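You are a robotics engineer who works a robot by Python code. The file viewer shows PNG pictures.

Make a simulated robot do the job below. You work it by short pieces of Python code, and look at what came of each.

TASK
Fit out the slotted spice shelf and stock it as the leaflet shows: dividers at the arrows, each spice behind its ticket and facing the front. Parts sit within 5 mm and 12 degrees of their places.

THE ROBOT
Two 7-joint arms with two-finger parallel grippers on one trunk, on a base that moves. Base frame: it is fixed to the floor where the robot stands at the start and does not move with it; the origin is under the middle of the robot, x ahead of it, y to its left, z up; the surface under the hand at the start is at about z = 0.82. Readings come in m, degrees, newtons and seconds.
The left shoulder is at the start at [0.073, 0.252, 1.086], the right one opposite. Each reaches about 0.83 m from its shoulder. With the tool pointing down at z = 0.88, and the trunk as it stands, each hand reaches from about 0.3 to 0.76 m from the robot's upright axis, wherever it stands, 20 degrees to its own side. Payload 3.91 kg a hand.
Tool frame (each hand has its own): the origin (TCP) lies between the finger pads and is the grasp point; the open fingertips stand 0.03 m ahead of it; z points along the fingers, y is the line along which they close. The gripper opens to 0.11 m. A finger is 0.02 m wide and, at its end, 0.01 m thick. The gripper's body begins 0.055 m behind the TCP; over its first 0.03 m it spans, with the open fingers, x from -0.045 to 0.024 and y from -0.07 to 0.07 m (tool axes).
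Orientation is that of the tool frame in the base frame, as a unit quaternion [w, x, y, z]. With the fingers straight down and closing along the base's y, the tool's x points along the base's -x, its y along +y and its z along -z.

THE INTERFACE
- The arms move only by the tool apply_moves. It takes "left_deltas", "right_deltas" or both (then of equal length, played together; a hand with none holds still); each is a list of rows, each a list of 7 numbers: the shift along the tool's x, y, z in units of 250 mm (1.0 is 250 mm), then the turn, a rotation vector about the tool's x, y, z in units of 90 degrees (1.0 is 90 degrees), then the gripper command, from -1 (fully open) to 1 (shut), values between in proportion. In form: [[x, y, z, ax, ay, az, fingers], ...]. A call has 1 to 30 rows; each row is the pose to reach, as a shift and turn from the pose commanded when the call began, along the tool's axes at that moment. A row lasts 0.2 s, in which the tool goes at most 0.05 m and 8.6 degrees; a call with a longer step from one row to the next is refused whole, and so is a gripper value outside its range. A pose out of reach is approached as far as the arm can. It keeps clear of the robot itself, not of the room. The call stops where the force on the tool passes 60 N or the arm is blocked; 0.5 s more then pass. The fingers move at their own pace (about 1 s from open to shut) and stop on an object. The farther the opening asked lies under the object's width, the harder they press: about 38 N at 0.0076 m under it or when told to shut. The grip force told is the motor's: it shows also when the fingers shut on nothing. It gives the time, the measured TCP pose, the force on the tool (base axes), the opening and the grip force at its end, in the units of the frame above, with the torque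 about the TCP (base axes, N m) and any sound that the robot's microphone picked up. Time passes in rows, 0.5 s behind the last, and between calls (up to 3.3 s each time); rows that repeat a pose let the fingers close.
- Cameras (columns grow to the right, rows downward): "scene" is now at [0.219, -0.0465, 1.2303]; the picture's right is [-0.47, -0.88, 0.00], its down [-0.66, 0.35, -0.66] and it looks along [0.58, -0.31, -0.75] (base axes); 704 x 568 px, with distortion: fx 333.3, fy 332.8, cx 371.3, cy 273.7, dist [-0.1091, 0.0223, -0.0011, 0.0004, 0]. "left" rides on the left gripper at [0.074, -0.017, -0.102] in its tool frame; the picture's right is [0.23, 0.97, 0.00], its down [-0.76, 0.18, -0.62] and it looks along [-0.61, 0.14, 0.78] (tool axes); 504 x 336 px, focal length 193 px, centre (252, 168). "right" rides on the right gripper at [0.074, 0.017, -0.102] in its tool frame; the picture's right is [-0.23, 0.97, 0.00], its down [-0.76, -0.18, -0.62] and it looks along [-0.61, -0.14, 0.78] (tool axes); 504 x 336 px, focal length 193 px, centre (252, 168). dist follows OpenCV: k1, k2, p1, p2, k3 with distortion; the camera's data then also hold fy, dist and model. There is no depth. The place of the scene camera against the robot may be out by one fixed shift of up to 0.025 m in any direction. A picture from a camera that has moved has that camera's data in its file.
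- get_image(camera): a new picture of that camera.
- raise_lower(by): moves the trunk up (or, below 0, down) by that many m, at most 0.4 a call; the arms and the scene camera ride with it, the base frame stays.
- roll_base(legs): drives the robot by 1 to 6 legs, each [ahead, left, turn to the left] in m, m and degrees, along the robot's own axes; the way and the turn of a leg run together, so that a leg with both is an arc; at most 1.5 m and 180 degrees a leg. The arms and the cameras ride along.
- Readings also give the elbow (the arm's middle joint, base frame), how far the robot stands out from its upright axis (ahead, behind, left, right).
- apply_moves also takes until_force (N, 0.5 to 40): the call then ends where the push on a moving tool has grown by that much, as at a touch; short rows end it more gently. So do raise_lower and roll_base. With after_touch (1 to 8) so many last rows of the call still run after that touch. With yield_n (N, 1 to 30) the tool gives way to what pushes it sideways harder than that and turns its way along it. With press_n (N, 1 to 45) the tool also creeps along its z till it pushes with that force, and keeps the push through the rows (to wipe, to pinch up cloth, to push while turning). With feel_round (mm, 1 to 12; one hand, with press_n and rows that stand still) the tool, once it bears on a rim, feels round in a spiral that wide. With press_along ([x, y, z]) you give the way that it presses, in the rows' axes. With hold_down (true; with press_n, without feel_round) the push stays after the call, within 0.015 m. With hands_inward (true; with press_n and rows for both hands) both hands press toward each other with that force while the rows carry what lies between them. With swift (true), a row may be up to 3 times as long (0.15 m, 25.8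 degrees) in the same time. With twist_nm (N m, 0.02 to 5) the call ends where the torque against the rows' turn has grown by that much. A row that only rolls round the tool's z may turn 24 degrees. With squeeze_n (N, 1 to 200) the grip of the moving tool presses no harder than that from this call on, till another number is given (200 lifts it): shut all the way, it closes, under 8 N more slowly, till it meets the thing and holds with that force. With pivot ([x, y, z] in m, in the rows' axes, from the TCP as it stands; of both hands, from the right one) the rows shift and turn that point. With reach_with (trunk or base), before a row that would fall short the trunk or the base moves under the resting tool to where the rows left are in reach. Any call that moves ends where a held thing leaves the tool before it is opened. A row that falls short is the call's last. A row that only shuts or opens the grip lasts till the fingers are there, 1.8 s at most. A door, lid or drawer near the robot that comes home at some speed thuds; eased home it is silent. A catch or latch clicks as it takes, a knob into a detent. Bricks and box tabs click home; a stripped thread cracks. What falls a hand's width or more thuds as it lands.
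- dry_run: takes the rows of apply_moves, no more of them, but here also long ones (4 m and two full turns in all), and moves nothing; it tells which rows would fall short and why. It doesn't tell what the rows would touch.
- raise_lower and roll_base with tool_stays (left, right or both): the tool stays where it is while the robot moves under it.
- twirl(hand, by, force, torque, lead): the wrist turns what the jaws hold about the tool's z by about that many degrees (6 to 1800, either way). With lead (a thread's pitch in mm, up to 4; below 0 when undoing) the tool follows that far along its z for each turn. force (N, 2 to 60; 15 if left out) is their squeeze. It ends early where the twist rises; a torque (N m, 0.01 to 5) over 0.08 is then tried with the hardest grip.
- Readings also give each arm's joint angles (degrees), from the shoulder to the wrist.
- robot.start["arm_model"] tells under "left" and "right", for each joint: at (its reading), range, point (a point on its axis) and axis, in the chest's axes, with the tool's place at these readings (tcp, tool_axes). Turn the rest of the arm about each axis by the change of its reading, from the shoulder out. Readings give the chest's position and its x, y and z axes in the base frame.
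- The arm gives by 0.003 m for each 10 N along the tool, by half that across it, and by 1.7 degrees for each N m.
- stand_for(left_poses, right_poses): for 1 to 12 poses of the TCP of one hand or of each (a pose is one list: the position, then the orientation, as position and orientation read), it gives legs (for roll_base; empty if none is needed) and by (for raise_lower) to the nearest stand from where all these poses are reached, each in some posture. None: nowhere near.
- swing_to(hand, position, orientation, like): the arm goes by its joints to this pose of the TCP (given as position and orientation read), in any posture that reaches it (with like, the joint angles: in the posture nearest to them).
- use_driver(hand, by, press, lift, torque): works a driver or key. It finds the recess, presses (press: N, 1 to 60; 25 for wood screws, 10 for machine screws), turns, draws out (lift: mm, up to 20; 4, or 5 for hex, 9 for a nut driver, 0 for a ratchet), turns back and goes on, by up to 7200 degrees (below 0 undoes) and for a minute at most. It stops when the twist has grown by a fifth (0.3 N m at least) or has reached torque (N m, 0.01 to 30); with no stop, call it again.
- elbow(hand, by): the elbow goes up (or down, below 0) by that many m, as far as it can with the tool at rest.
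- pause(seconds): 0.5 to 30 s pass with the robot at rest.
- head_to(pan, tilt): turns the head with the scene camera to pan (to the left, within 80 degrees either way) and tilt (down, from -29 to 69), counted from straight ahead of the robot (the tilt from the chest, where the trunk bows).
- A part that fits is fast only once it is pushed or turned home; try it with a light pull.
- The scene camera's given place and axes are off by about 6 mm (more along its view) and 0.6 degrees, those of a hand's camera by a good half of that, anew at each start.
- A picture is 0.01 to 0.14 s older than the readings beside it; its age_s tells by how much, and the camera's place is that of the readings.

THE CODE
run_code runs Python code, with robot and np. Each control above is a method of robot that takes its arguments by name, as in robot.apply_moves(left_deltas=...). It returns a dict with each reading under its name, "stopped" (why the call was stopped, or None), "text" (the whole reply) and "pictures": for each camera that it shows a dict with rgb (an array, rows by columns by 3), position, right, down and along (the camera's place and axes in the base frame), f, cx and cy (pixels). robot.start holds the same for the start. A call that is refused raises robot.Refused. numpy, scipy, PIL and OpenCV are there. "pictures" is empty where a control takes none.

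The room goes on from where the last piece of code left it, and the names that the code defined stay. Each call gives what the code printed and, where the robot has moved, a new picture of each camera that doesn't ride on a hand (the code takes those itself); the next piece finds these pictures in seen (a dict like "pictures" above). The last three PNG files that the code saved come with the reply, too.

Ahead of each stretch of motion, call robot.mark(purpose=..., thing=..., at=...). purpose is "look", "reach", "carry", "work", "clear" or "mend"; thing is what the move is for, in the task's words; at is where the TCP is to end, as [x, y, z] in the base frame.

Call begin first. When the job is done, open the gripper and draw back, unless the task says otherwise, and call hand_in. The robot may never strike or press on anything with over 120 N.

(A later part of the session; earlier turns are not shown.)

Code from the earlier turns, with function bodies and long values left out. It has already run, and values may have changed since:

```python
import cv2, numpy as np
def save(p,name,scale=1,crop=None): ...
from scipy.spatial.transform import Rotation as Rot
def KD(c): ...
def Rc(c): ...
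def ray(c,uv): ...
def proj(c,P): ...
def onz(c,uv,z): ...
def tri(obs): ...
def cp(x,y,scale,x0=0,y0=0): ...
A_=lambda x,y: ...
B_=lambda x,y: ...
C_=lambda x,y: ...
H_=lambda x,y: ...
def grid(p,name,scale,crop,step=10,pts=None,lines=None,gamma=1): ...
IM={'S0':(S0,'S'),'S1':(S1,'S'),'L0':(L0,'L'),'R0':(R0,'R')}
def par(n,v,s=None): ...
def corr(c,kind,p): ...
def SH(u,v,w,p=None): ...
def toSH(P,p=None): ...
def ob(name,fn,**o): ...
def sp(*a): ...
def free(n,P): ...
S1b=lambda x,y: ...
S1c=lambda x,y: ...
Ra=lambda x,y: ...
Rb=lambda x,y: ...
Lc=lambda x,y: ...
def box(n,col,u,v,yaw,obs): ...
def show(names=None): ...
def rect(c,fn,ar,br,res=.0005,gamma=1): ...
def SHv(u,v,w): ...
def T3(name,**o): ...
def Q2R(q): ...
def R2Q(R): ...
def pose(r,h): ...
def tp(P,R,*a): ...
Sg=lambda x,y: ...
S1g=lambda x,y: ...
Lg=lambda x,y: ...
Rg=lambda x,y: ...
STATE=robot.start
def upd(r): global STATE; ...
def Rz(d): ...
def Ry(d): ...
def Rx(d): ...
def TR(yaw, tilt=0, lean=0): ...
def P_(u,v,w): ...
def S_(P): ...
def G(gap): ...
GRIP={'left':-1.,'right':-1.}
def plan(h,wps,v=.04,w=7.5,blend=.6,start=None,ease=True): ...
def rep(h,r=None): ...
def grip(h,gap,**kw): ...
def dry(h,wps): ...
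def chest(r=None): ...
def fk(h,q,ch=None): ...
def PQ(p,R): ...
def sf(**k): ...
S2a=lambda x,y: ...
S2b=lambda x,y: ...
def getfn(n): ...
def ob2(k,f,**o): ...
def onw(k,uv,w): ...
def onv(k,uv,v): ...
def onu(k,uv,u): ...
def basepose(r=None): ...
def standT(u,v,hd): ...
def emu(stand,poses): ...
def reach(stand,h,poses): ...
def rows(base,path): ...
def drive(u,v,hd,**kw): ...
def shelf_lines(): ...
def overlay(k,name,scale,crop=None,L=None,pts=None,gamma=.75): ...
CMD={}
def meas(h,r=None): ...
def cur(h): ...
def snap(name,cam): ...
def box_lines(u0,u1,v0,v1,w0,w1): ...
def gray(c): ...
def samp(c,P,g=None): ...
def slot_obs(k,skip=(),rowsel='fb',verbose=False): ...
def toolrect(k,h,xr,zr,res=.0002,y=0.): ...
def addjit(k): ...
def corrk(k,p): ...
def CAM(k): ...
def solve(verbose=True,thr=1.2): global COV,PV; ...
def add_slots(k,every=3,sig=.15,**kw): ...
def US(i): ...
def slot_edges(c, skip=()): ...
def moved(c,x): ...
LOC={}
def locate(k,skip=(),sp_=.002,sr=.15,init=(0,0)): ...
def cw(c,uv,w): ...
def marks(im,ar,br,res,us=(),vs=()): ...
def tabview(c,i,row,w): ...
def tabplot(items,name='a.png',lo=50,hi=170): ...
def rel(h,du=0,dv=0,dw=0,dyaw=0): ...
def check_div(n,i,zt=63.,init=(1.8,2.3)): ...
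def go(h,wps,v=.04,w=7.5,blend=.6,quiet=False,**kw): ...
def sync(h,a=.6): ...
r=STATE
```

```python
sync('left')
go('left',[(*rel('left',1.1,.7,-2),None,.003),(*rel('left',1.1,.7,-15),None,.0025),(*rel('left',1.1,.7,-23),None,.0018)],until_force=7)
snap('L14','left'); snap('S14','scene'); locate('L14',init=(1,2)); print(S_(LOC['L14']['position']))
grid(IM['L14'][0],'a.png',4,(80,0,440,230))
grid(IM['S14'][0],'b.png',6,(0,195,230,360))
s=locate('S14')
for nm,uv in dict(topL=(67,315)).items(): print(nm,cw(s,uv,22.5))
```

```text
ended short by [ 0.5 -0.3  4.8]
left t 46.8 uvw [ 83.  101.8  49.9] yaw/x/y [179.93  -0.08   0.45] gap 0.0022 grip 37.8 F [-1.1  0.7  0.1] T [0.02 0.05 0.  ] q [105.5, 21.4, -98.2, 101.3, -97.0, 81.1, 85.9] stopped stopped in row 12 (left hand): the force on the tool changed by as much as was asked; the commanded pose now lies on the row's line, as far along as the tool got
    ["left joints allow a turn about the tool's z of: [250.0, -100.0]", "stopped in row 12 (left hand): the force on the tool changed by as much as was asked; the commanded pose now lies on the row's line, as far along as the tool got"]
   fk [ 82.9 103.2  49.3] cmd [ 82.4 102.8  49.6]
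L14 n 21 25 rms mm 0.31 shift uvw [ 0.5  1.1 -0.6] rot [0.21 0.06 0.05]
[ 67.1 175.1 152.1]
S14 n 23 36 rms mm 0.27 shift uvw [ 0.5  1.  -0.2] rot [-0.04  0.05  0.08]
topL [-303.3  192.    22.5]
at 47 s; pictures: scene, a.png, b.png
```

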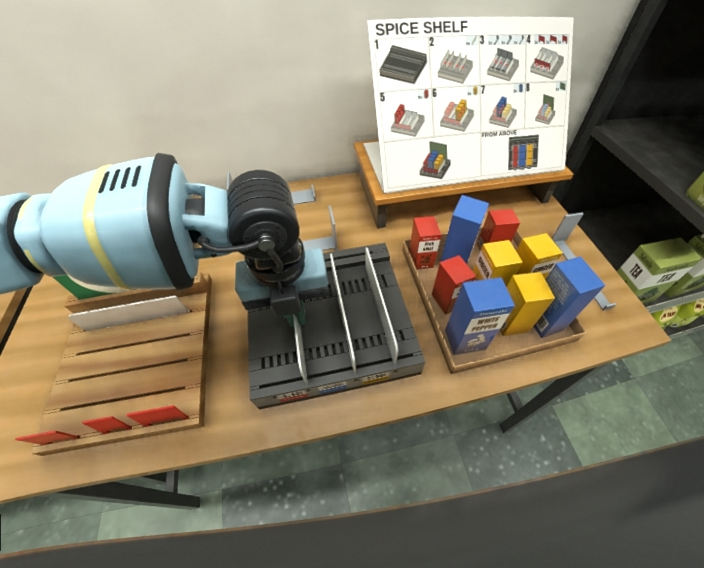

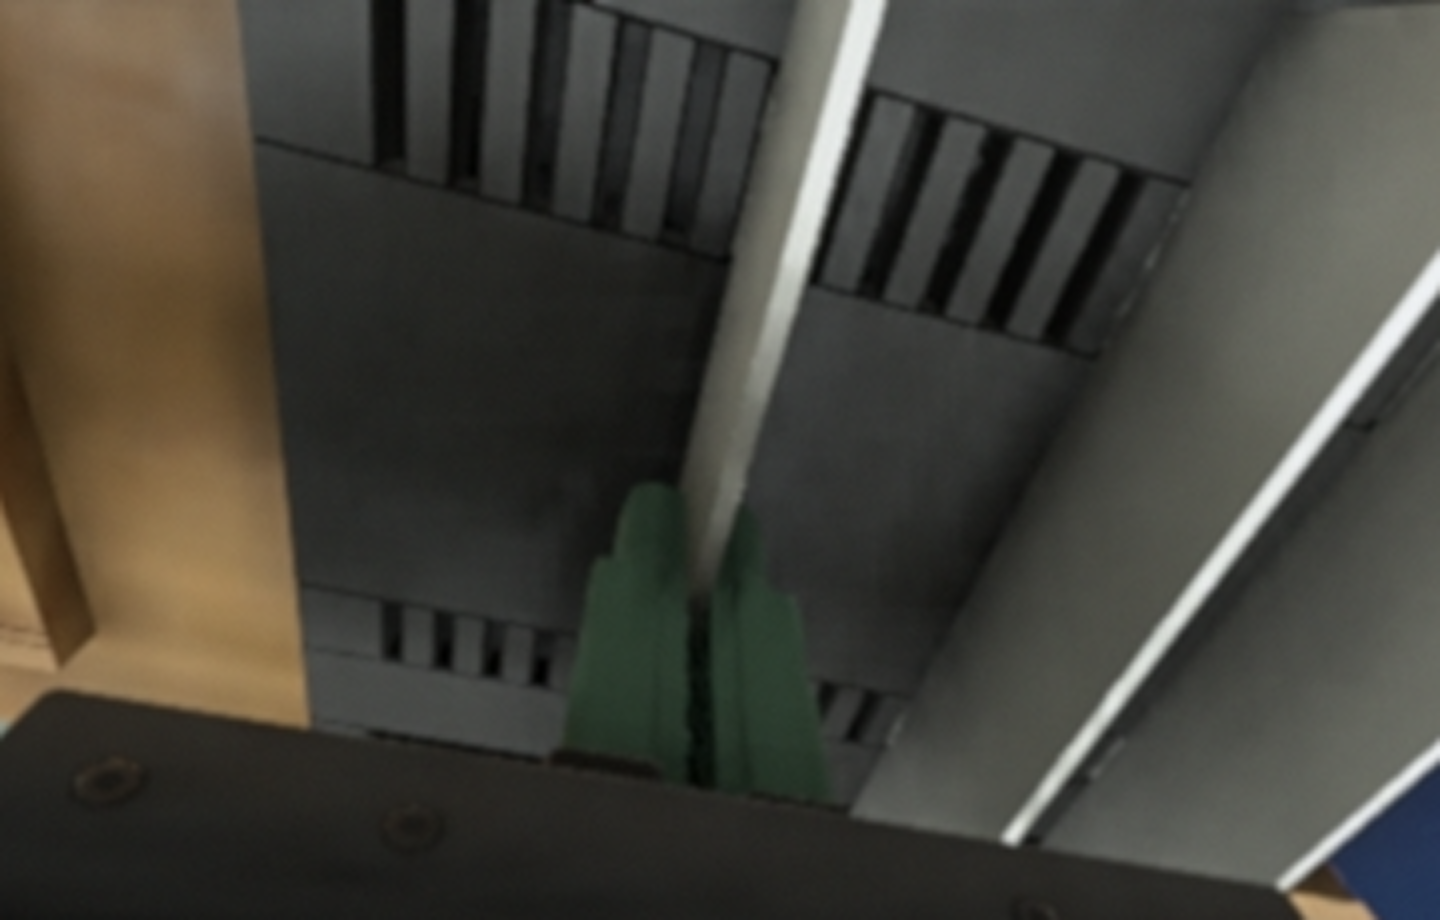

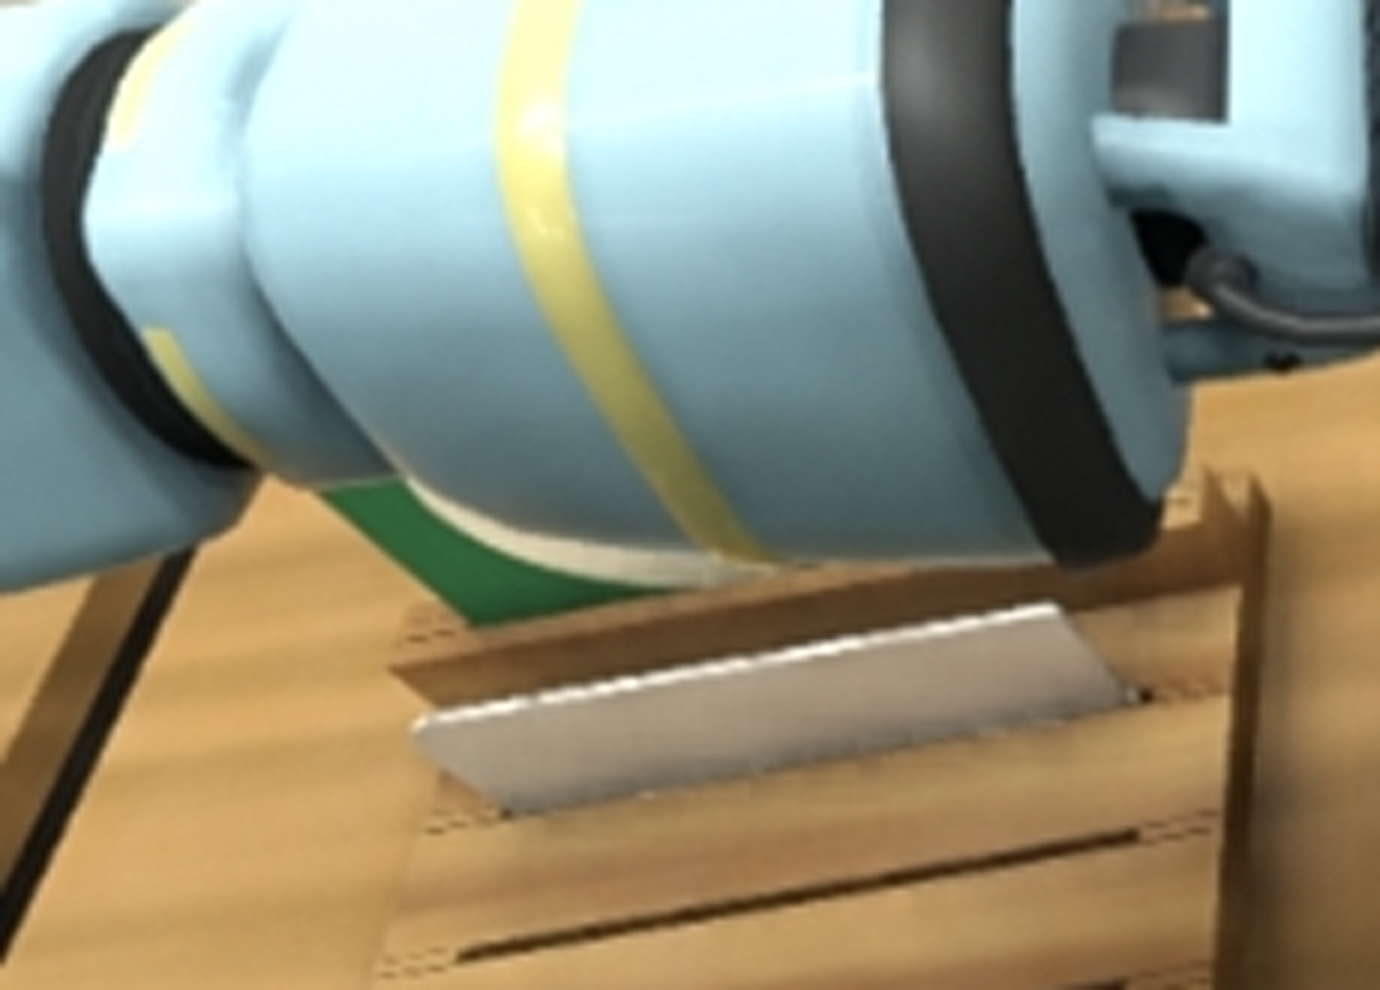

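```python
T4=42
A4=[(rel('left',0,0,50)[0],TR(180),26),(P_(-60,100,125),TR(150,8),26),(P_(-300,130,110),TR(92,T4-4,2.5),26),(P_(-340,180,68),TR(90,T4,2.5),24),(P_(-336,194,50),TR(90,T4,2.5),24,.02)]
B4=[(P_(-304,194.5,12),TR(90,T4,2.5))]
C4=[(P_(-304,193.5,40),TR(90,T4,2.5),0,.015),(P_(-300,140,115),TR(90,T4,1)),(P_(-120,118,132),TR(112,T4)),(P_(20,70,132),TR(160,T4)),(P_(US(1),9,110),TR(180,T4)),(P_(US(1),7,52),TR(180,T4),None,.025)]
dry('left',A4+B4+C4+[(P_(US(1),7,42),TR(180,T4))]);
```

```text
every row is in reach
at 47 s; pictures: scene
```

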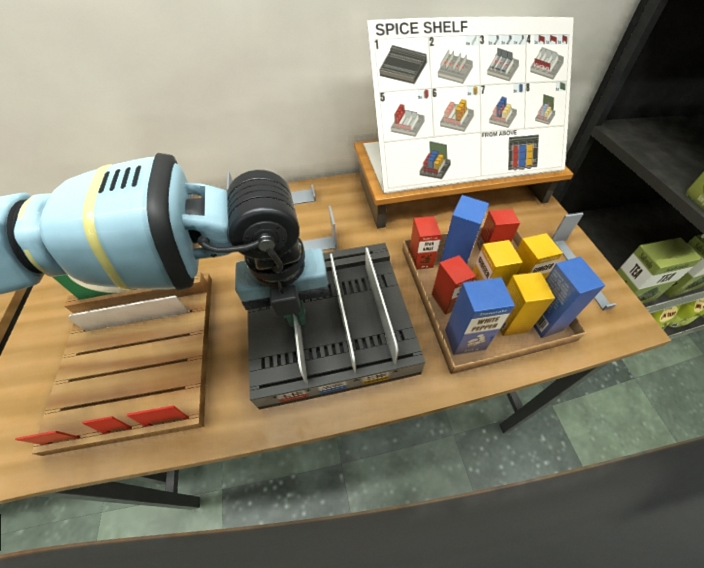

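```python
robot.mark(purpose="clear",thing="third divider",at=P_(82,103,100).tolist())
grip('left',24)
go('left',[A4[0],(P_(40,102,118),TR(172,2),26)],quiet=True)
robot.mark(purpose="reach",thing="fourth divider",at=P_(-304,194.5,12).tolist())
go('left',A4[1:])
snap('L15','left'); snap('S15','scene')
RL4=[(P_(-315,v,-32),P_(-111,v,-32)) for v in(100.1,149,197)]+[(P_(-304,193,22.5),P_(-116,193,22.5)),(P_(-312.8,241,173),P_(-311.4,242,4))]
overlay('L15','a.png',3,None,L=RL4)
grid(IM['S15'][0],'b.png',5,(0,160,260,400))
```

```text
left t 47.4 uvw [ 84.4 101.5  49.8] yaw/x/y [179.93  -0.08   0.45] gap 0.0238 grip 0.1 F [-0.6 -0.1  1.1] T [ 0.   -0.03  0.02] q [105.5, 21.2, -98.2, 101.2, -97.0, 81.1, 86.0] stopped None
    ["left joints allow a turn about the tool's z of: [250.0, -100.0]"]
left t 52.6 uvw [-336.5  194.2   48.6] yaw/x/y [90.34 -2.27 41.98] gap 0.0244 grip 0.0 F [-0.1 -0.1 -0.4] T [ 0.05 -0.   -0.01] q [94.4, 68.6, -91.8, 64.3, -43.9, 74.6, -103.0] stopped None
    ["left joints allow a turn about the tool's z of: [70.0, -290.0]"]
   fk [-336.3  195.2   47.8] cmd [-336.  194.   50.]
at 53 s; pictures: scene, a.png, b.png
```

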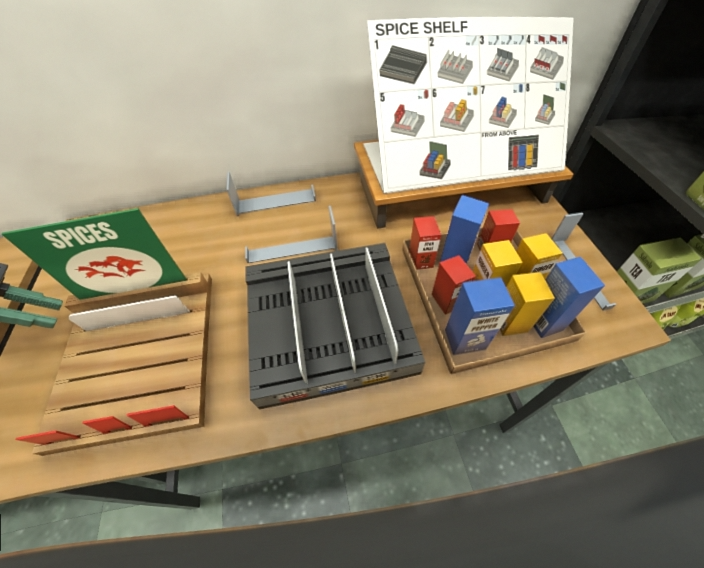

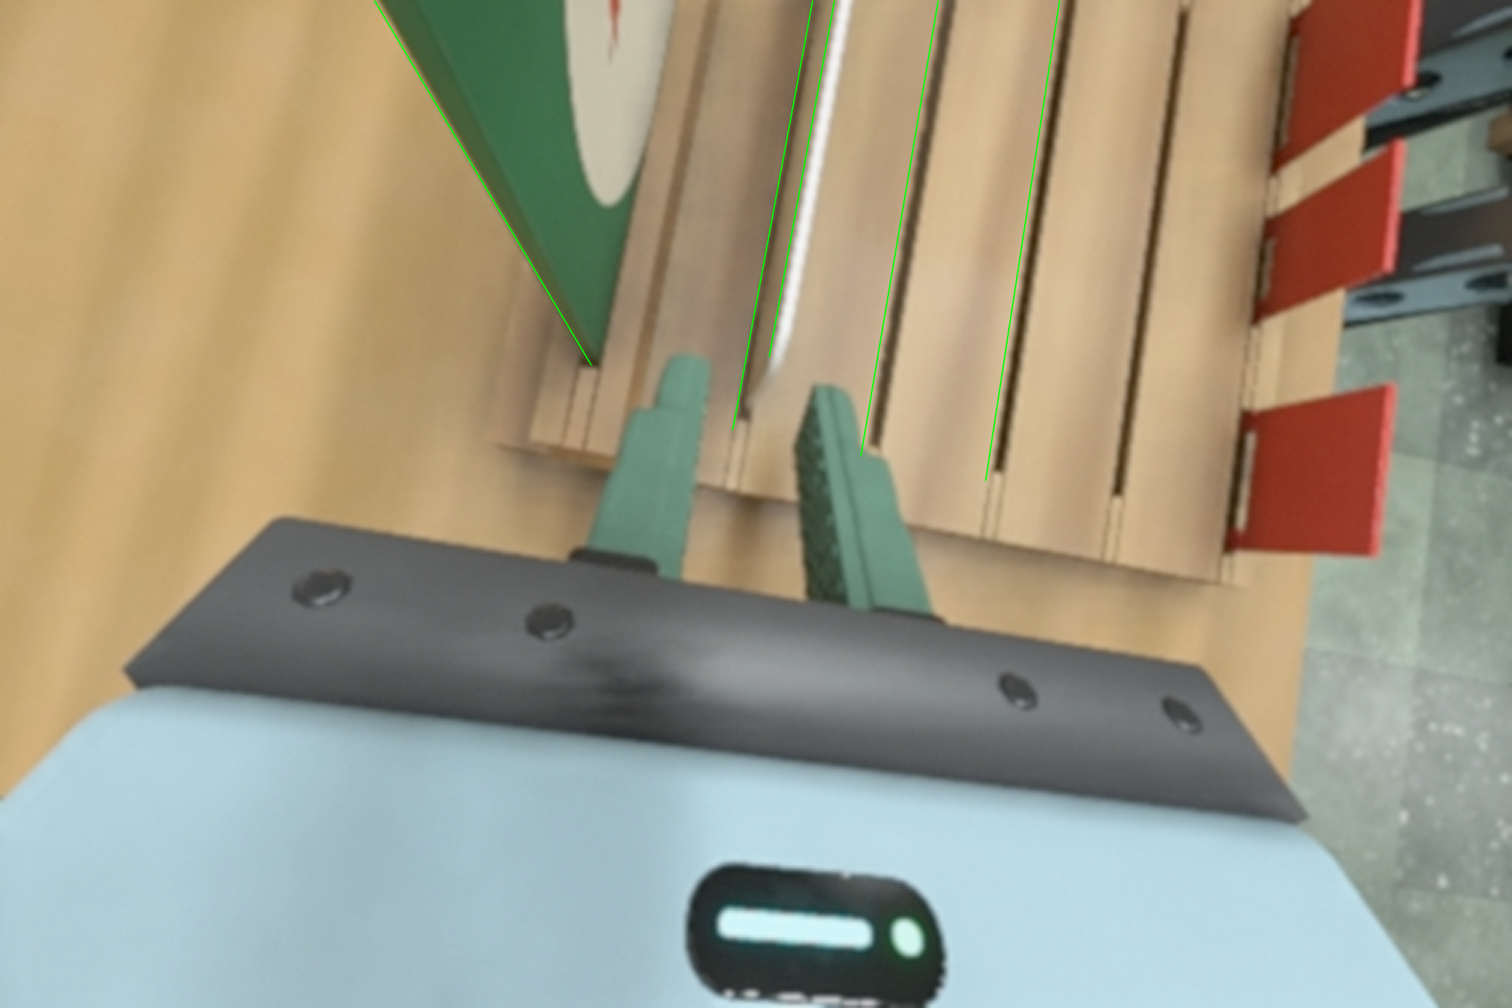

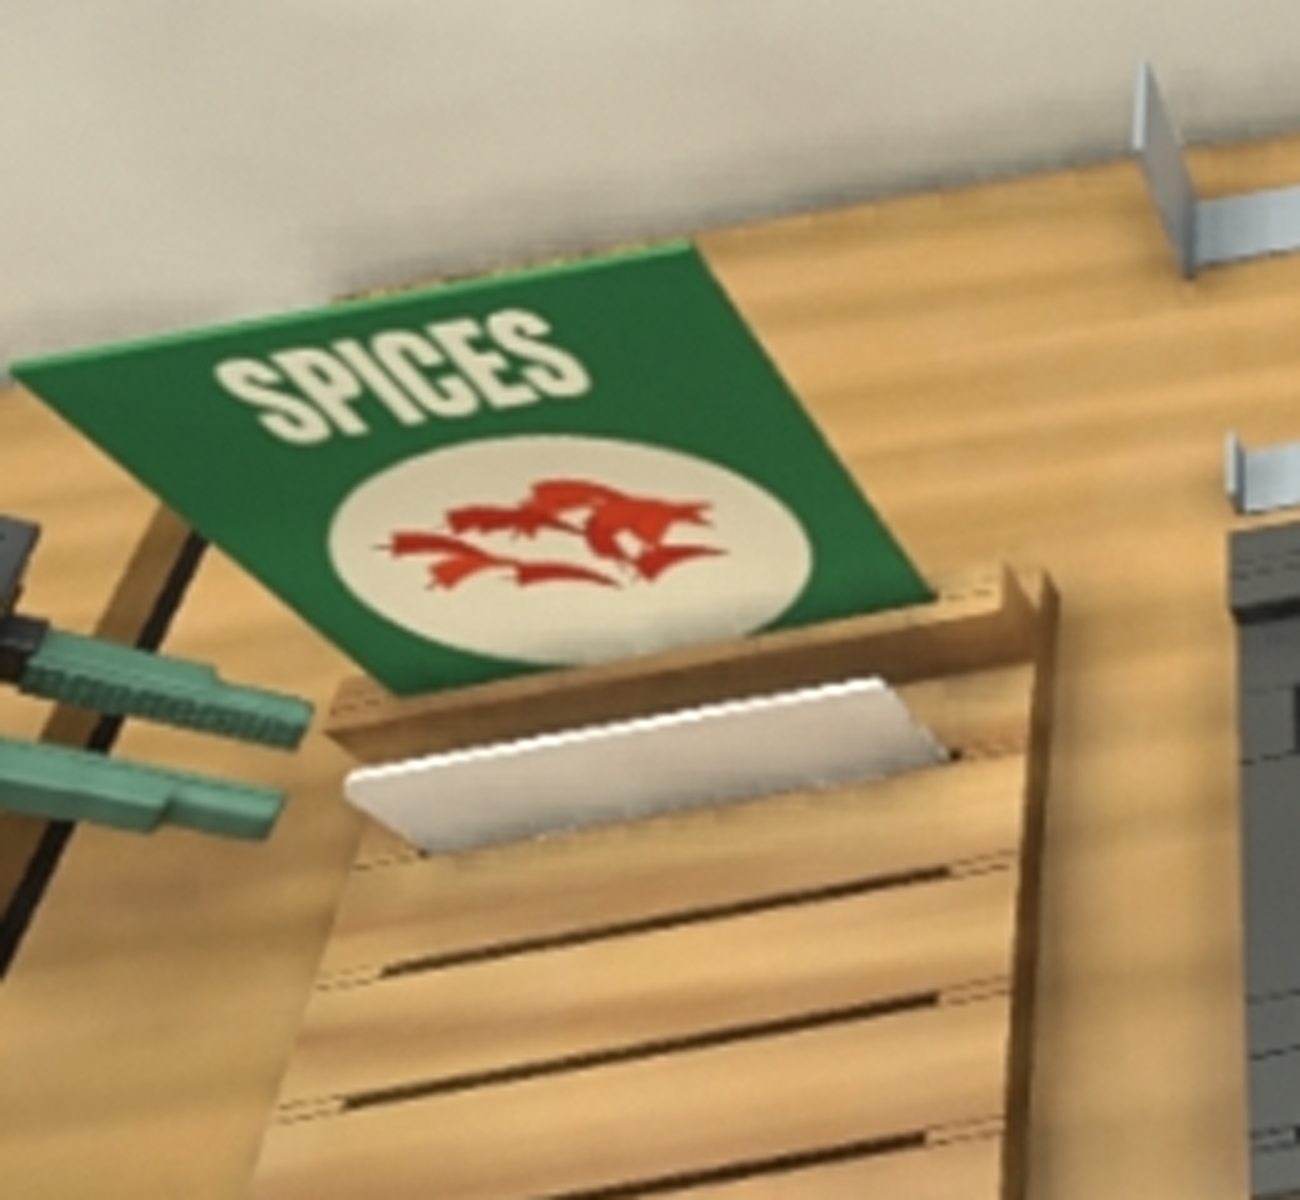

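```python
sync('left')
go('left',[(P_(-304,193,12),TR(90,T4,2.5),20)],v=.018)
if abs(np.array(STATE['left_ft_force'])).max()<3: grip('left',0)
snap('L16','left'); snap('S16','scene')
overlay('L16','a.png',3,None,L=RL4)
grid(IM['S16'][0],'b.png',5,(0,160,260,400))
```

```text
left t 53.9 uvw [-302.6  191.7   11.2] yaw/x/y [90.08 -2.29 42.08] gap 0.0211 grip 0.1 F [-0.2  0.   1.1] T [ 0.02  0.01 -0.01] q [90.1, 66.8, -92.0, 67.8, -43.9, 67.7, -102.6] stopped None
    ["left joints allow a turn about the tool's z of: [70.0, -290.0]"]
   fk [-303.4  192.3    9.8] cmd [-304.  193.   12.]
left t 54.4 uvw [-302.4  192.3   11.2] yaw/x/y [90.12 -2.38 42.14] gap 0.002 grip 37.9 F [-0.2  1.6  0.4] T [0.1  0.04 0.08] q [90.1, 66.8, -92.0, 67.9, -43.9, 67.6, -102.5] stopped None
    ["left joints allow a turn about the tool's z of: [70.0, -290.0]"]
at 54 s; pictures: scene, a.png, b.png
```

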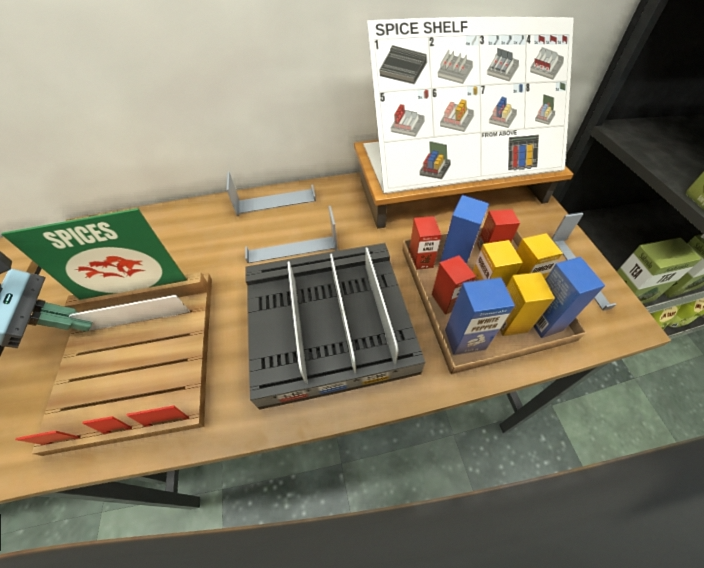

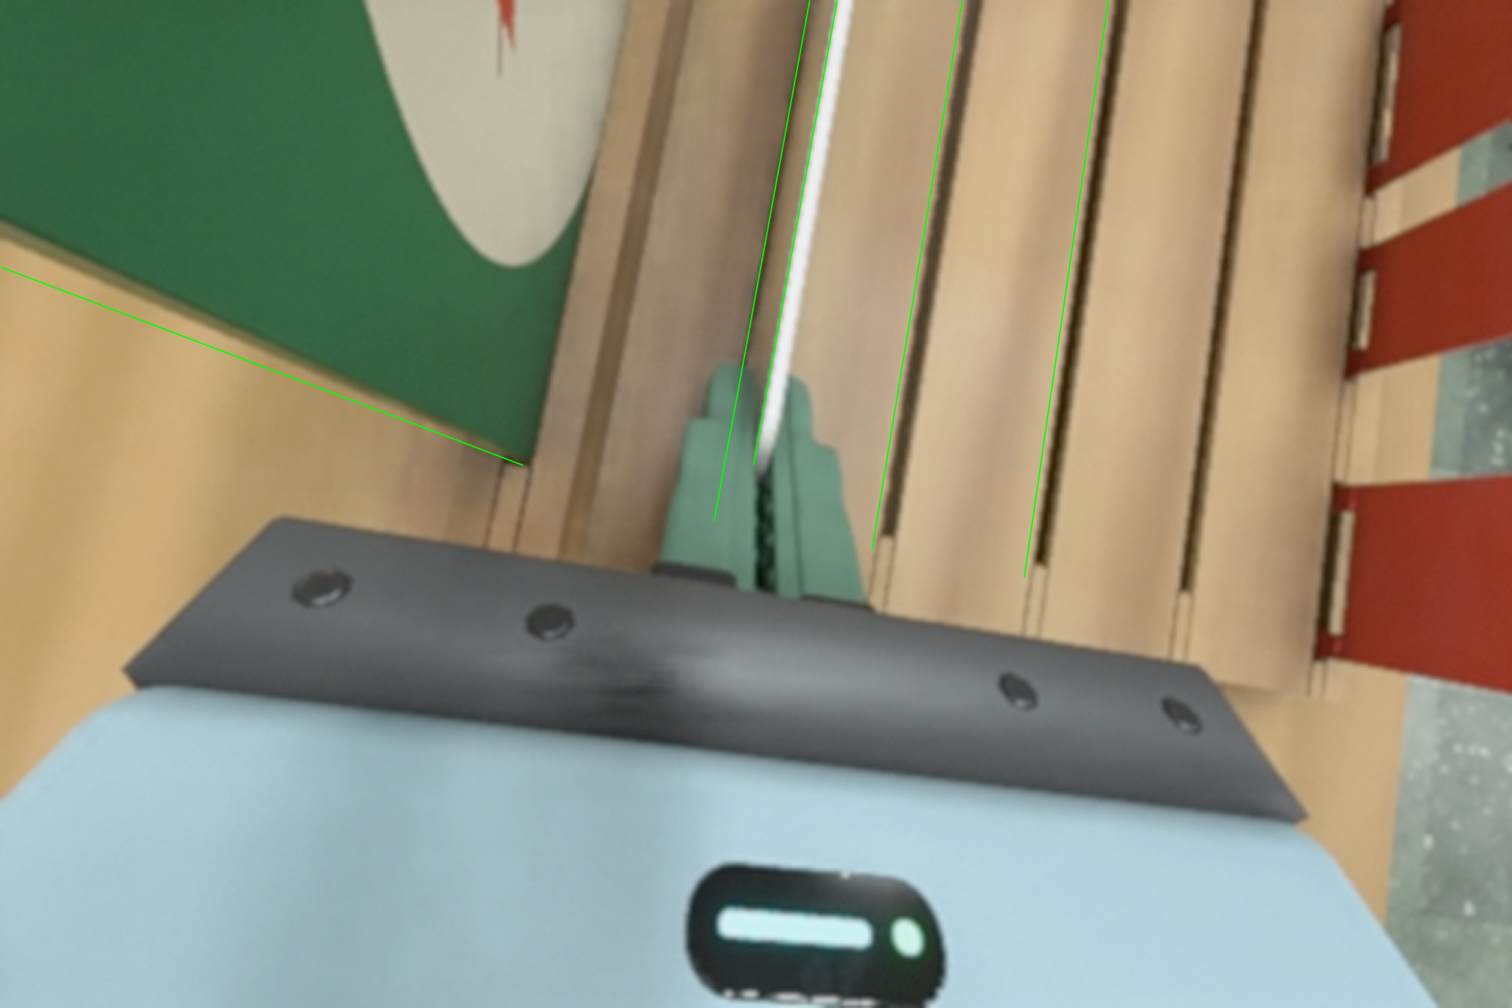

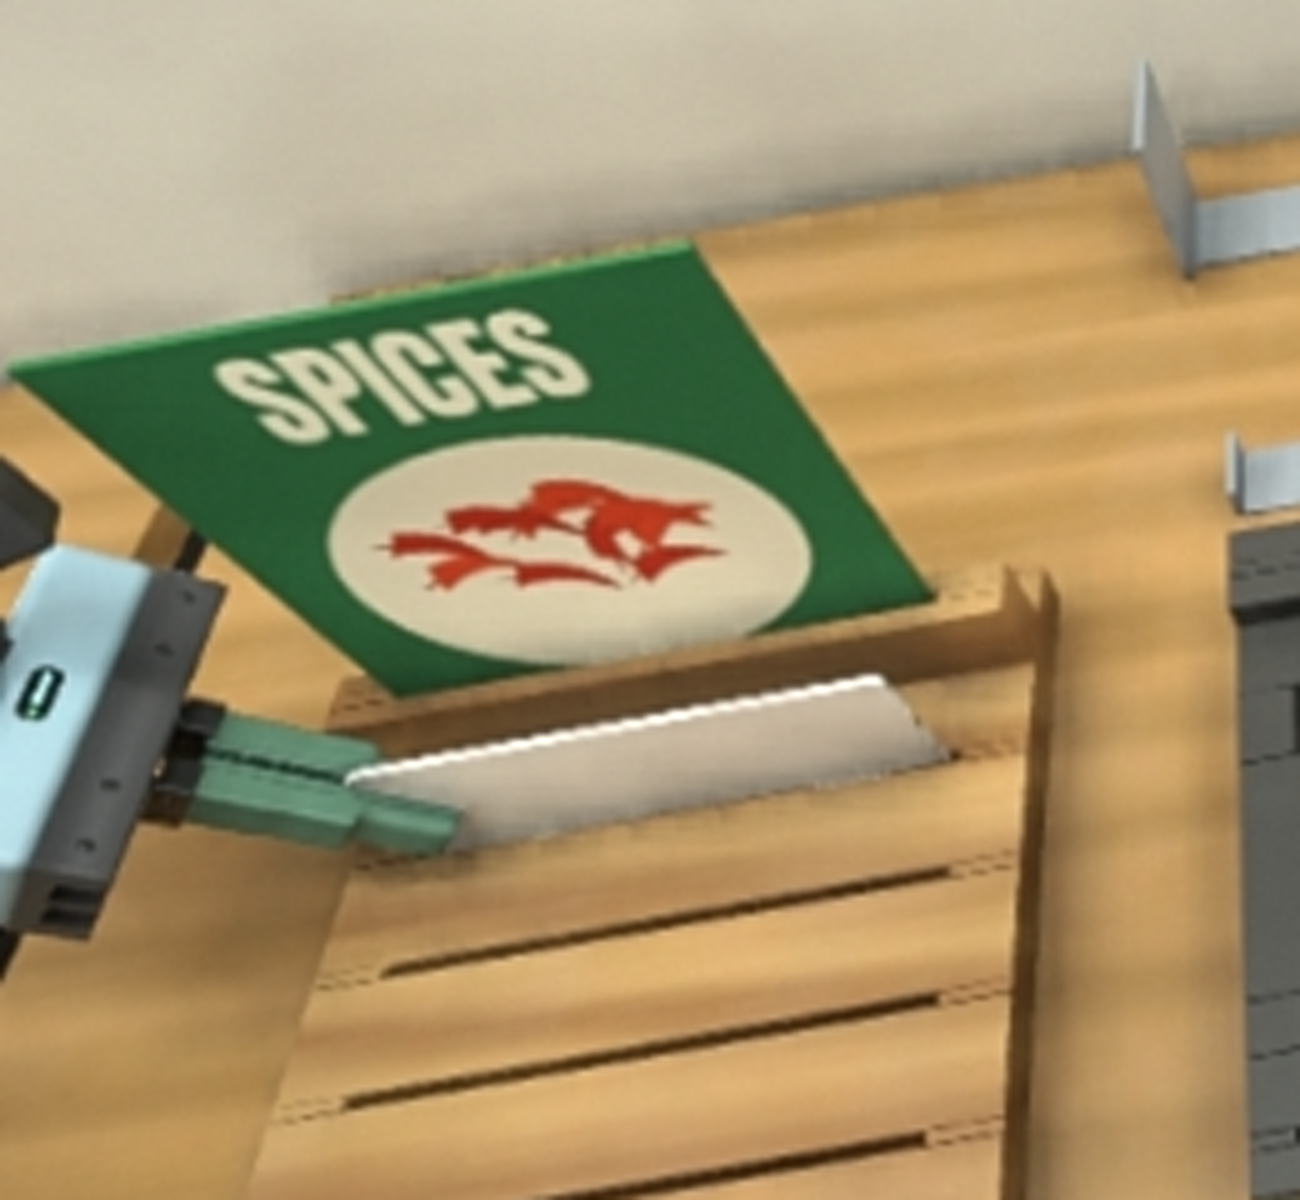

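```python
robot.mark(purpose="carry",thing="fourth divider",at=P_(US(1),8,42.5).tolist())
go('left',[(P_(-304,192,38),TR(90,T4,2.5),0,.014),(P_(-303,140,110),TR(90,T4,1)),(P_(-120,118,132),TR(112,T4)),(P_(20,70,132),TR(160,T4)),(P_(US(1),10,112),TR(180,T4)),(P_(US(1),8,65),TR(180,T4),None,.025)])
snap('L17','left'); snap('S17','scene')
overlay('L17','a.png',4,(80,0,440,230))
grid(IM['S17'][0],'b.png',6,(200,220,400,430),gamma=.8)
```

```text
ended short by [-6.4 35.8 56.5]
left t 58.4 uvw [ 26.7  43.2 121.7] yaw/x/y [168.56  -0.14  42.09] gap 0.002 grip 38.4 F [ 0.2 -0.6  0.4] T [-0.07 -0.01 -0.01] q [97.5, 34.0, -92.9, 143.9, -146.2, 101.2, 98.2] stopped None
    ['left hand out of reach, approached as far as the arm can: row 18 (row 18: joint 4 at its end (1 is at the shoulder); short by 0.025 m and 7.0 degrees)', "left joints allow a turn about the tool's z of: [330.0, -100.0]"]
   fk [ 27.7  44.3 121.2] cmd [ 26.1  43.  123. ]
at 58 s; pictures: scene, a.png, b.png
```

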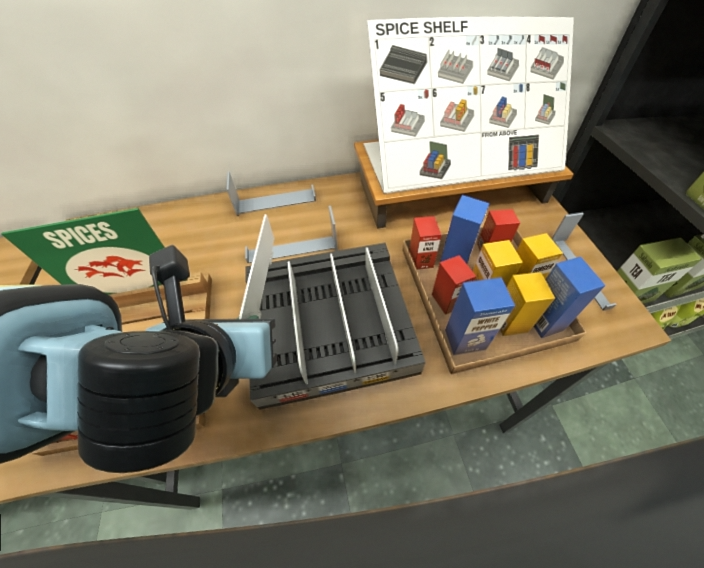

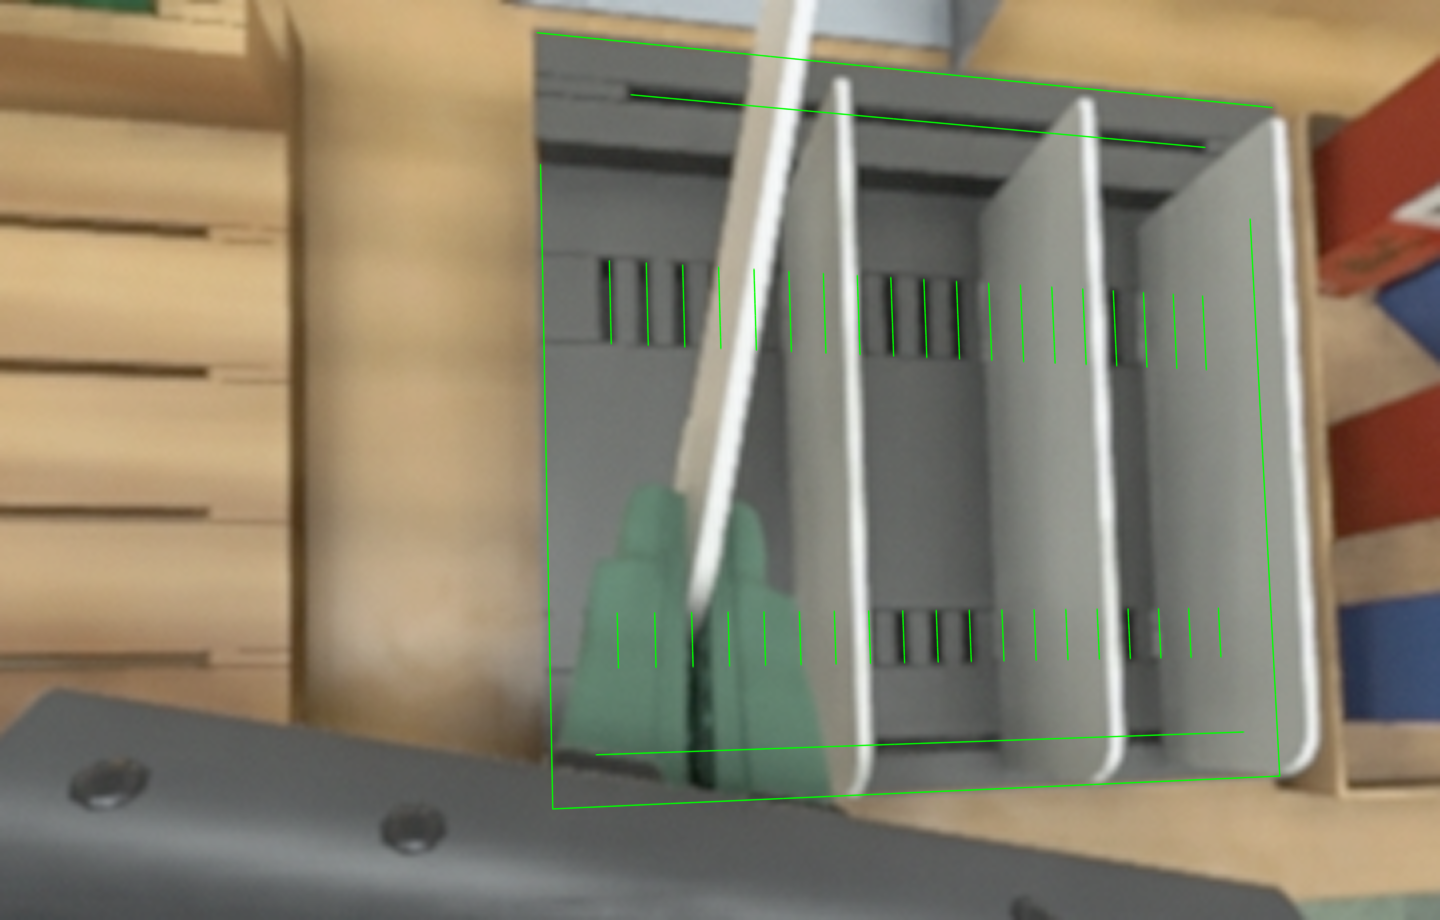

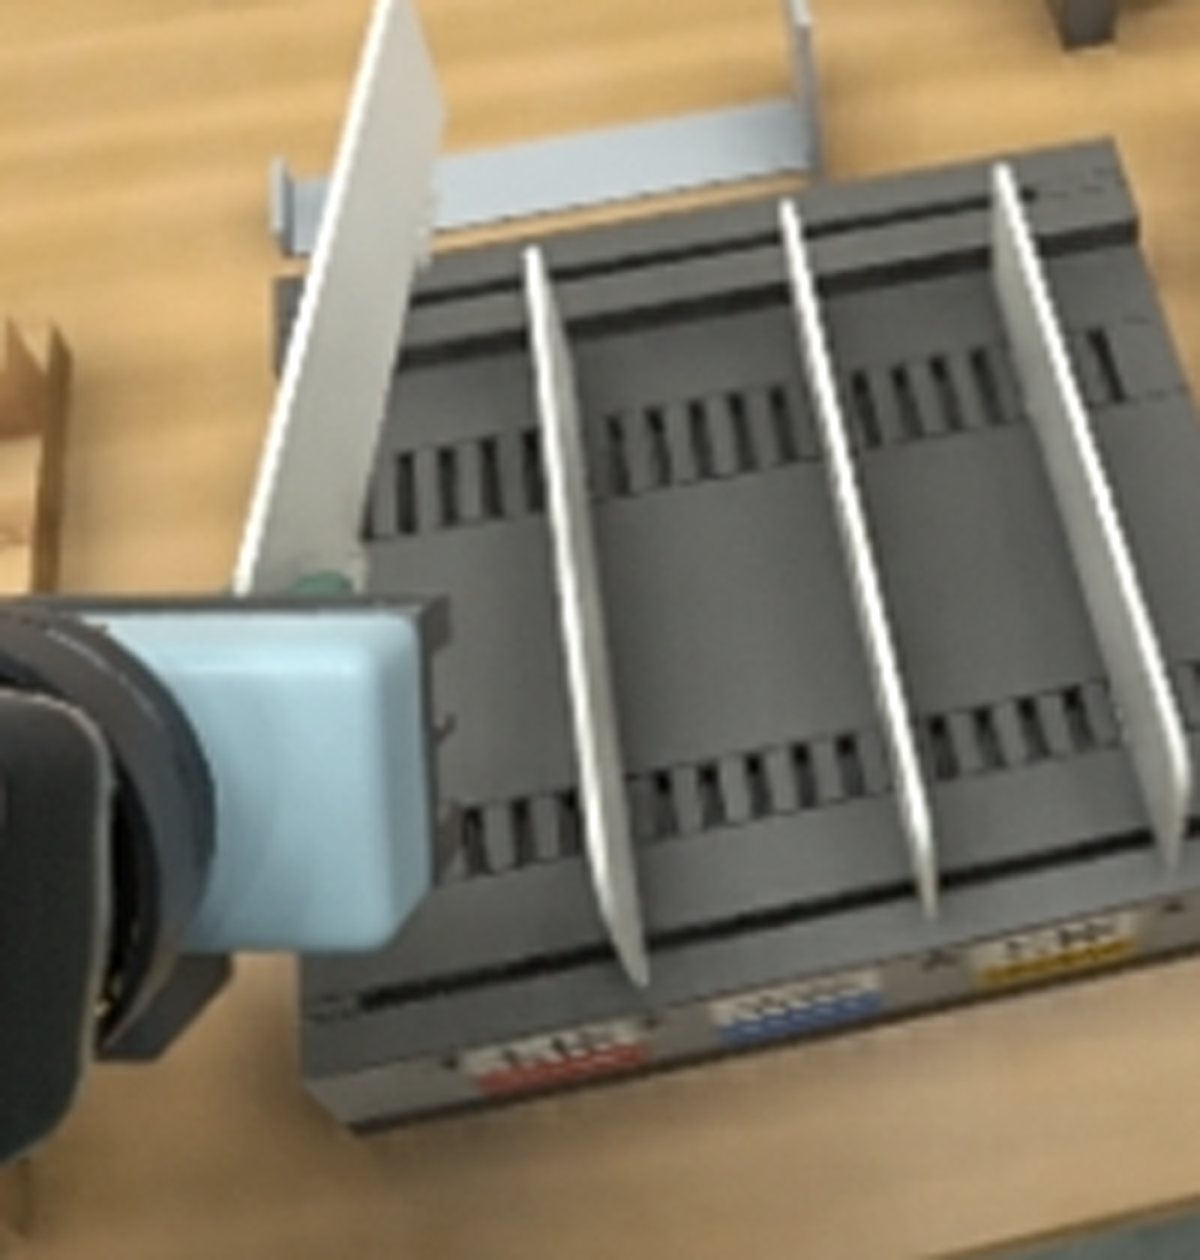

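```python
def dryp(h,wps,**k):
    path=plan(h,wps,**k); idx=np.unique(np.round(np.linspace(0,len(path)-1,min(30,len(path)))).astype(int))
    r=robot.dry_run(**{h+'_deltas':rows(cur(h),[path[i] for i in idx])}); print(len(path),'rows:',r['text']); return r
sh=fk('left',STATE['left_joint angles'])[2]; print('shoulder',S_(sh[1]),'elbow',S_(sh[3]),'wrist',S_(sh[5]),np.linalg.norm(sh[5]-sh[1]))
for w in (65,54,42): print(w,np.linalg.norm(P_(US(1),8,w)-.19*TR(180,T4)[:,2]-sh[1]))
W=[(P_(US(1),38,85),TR(178,T4)),(P_(US(1),8,65),TR(180,T4),None,.025)]
dryp('left',W); dryp('left',W+[(P_(US(1),8,40),TR(180,T4),None,.01)]);
```

```text
shoulder [-153.5 -274.7  322.6] elbow [-287.8   23.7  255.1] wrist [  2.6 -80.5 262.2] 0.25633255293122464
65 0.2696937008555918
54 0.27461937945538706
42 0.2803866121159396
4 rows: every row is in reach
7 rows: every row is in reach
at 58 s; pictures: scene
```

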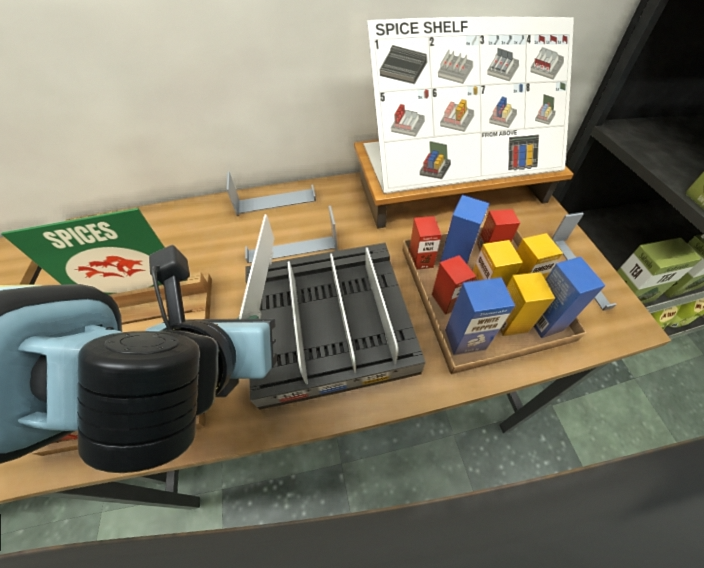

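```python
sync('left',1)
go('left',[(P_(US(1),38,88),TR(178,T4)),(P_(US(1),8,65),TR(180,T4),None,.018)],v=.025,w=5)
snap('L18','left'); snap('S18','scene')
c=locate('L18',init=(1,2)); s=locate('S18')
overlay('L18','a.png',4,(80,0,440,230))
grid(IM['S18'][0],'b.png',6,(200,220,400,430),gamma=.8)
tabplot([(c,1,'b',11),(c,1,'f',11),(s,1,'b',11)],'c.png')
```

```text
left t 60.1 uvw [36.3  8.  67. ] yaw/x/y [179.86   0.21  41.98] gap 0.002 grip 38.3 F [ 0.6  1.3 -0.4] T [-0.01  0.02 -0.04] q [104.8, 20.1, -113.2, 141.0, -145.9, 105.8, 128.1] stopped None
    ["left joints allow a turn about the tool's z of: [160.0, -60.0]"]
   fk [34.1  8.1 66.6] cmd [33.6  8.  65. ]
L18 n 15 19 rms mm 0.15 shift uvw [ 0.7  0.6 -0.3] rot [-0.02 -0.04 -0.02]
S18 n 33 44 rms mm 0.46 shift uvw [1.7 1.2 0.5] rot [0.14 0.05 0.05]
at 60 s; pictures: scene, a.png, b.png, c.png
```

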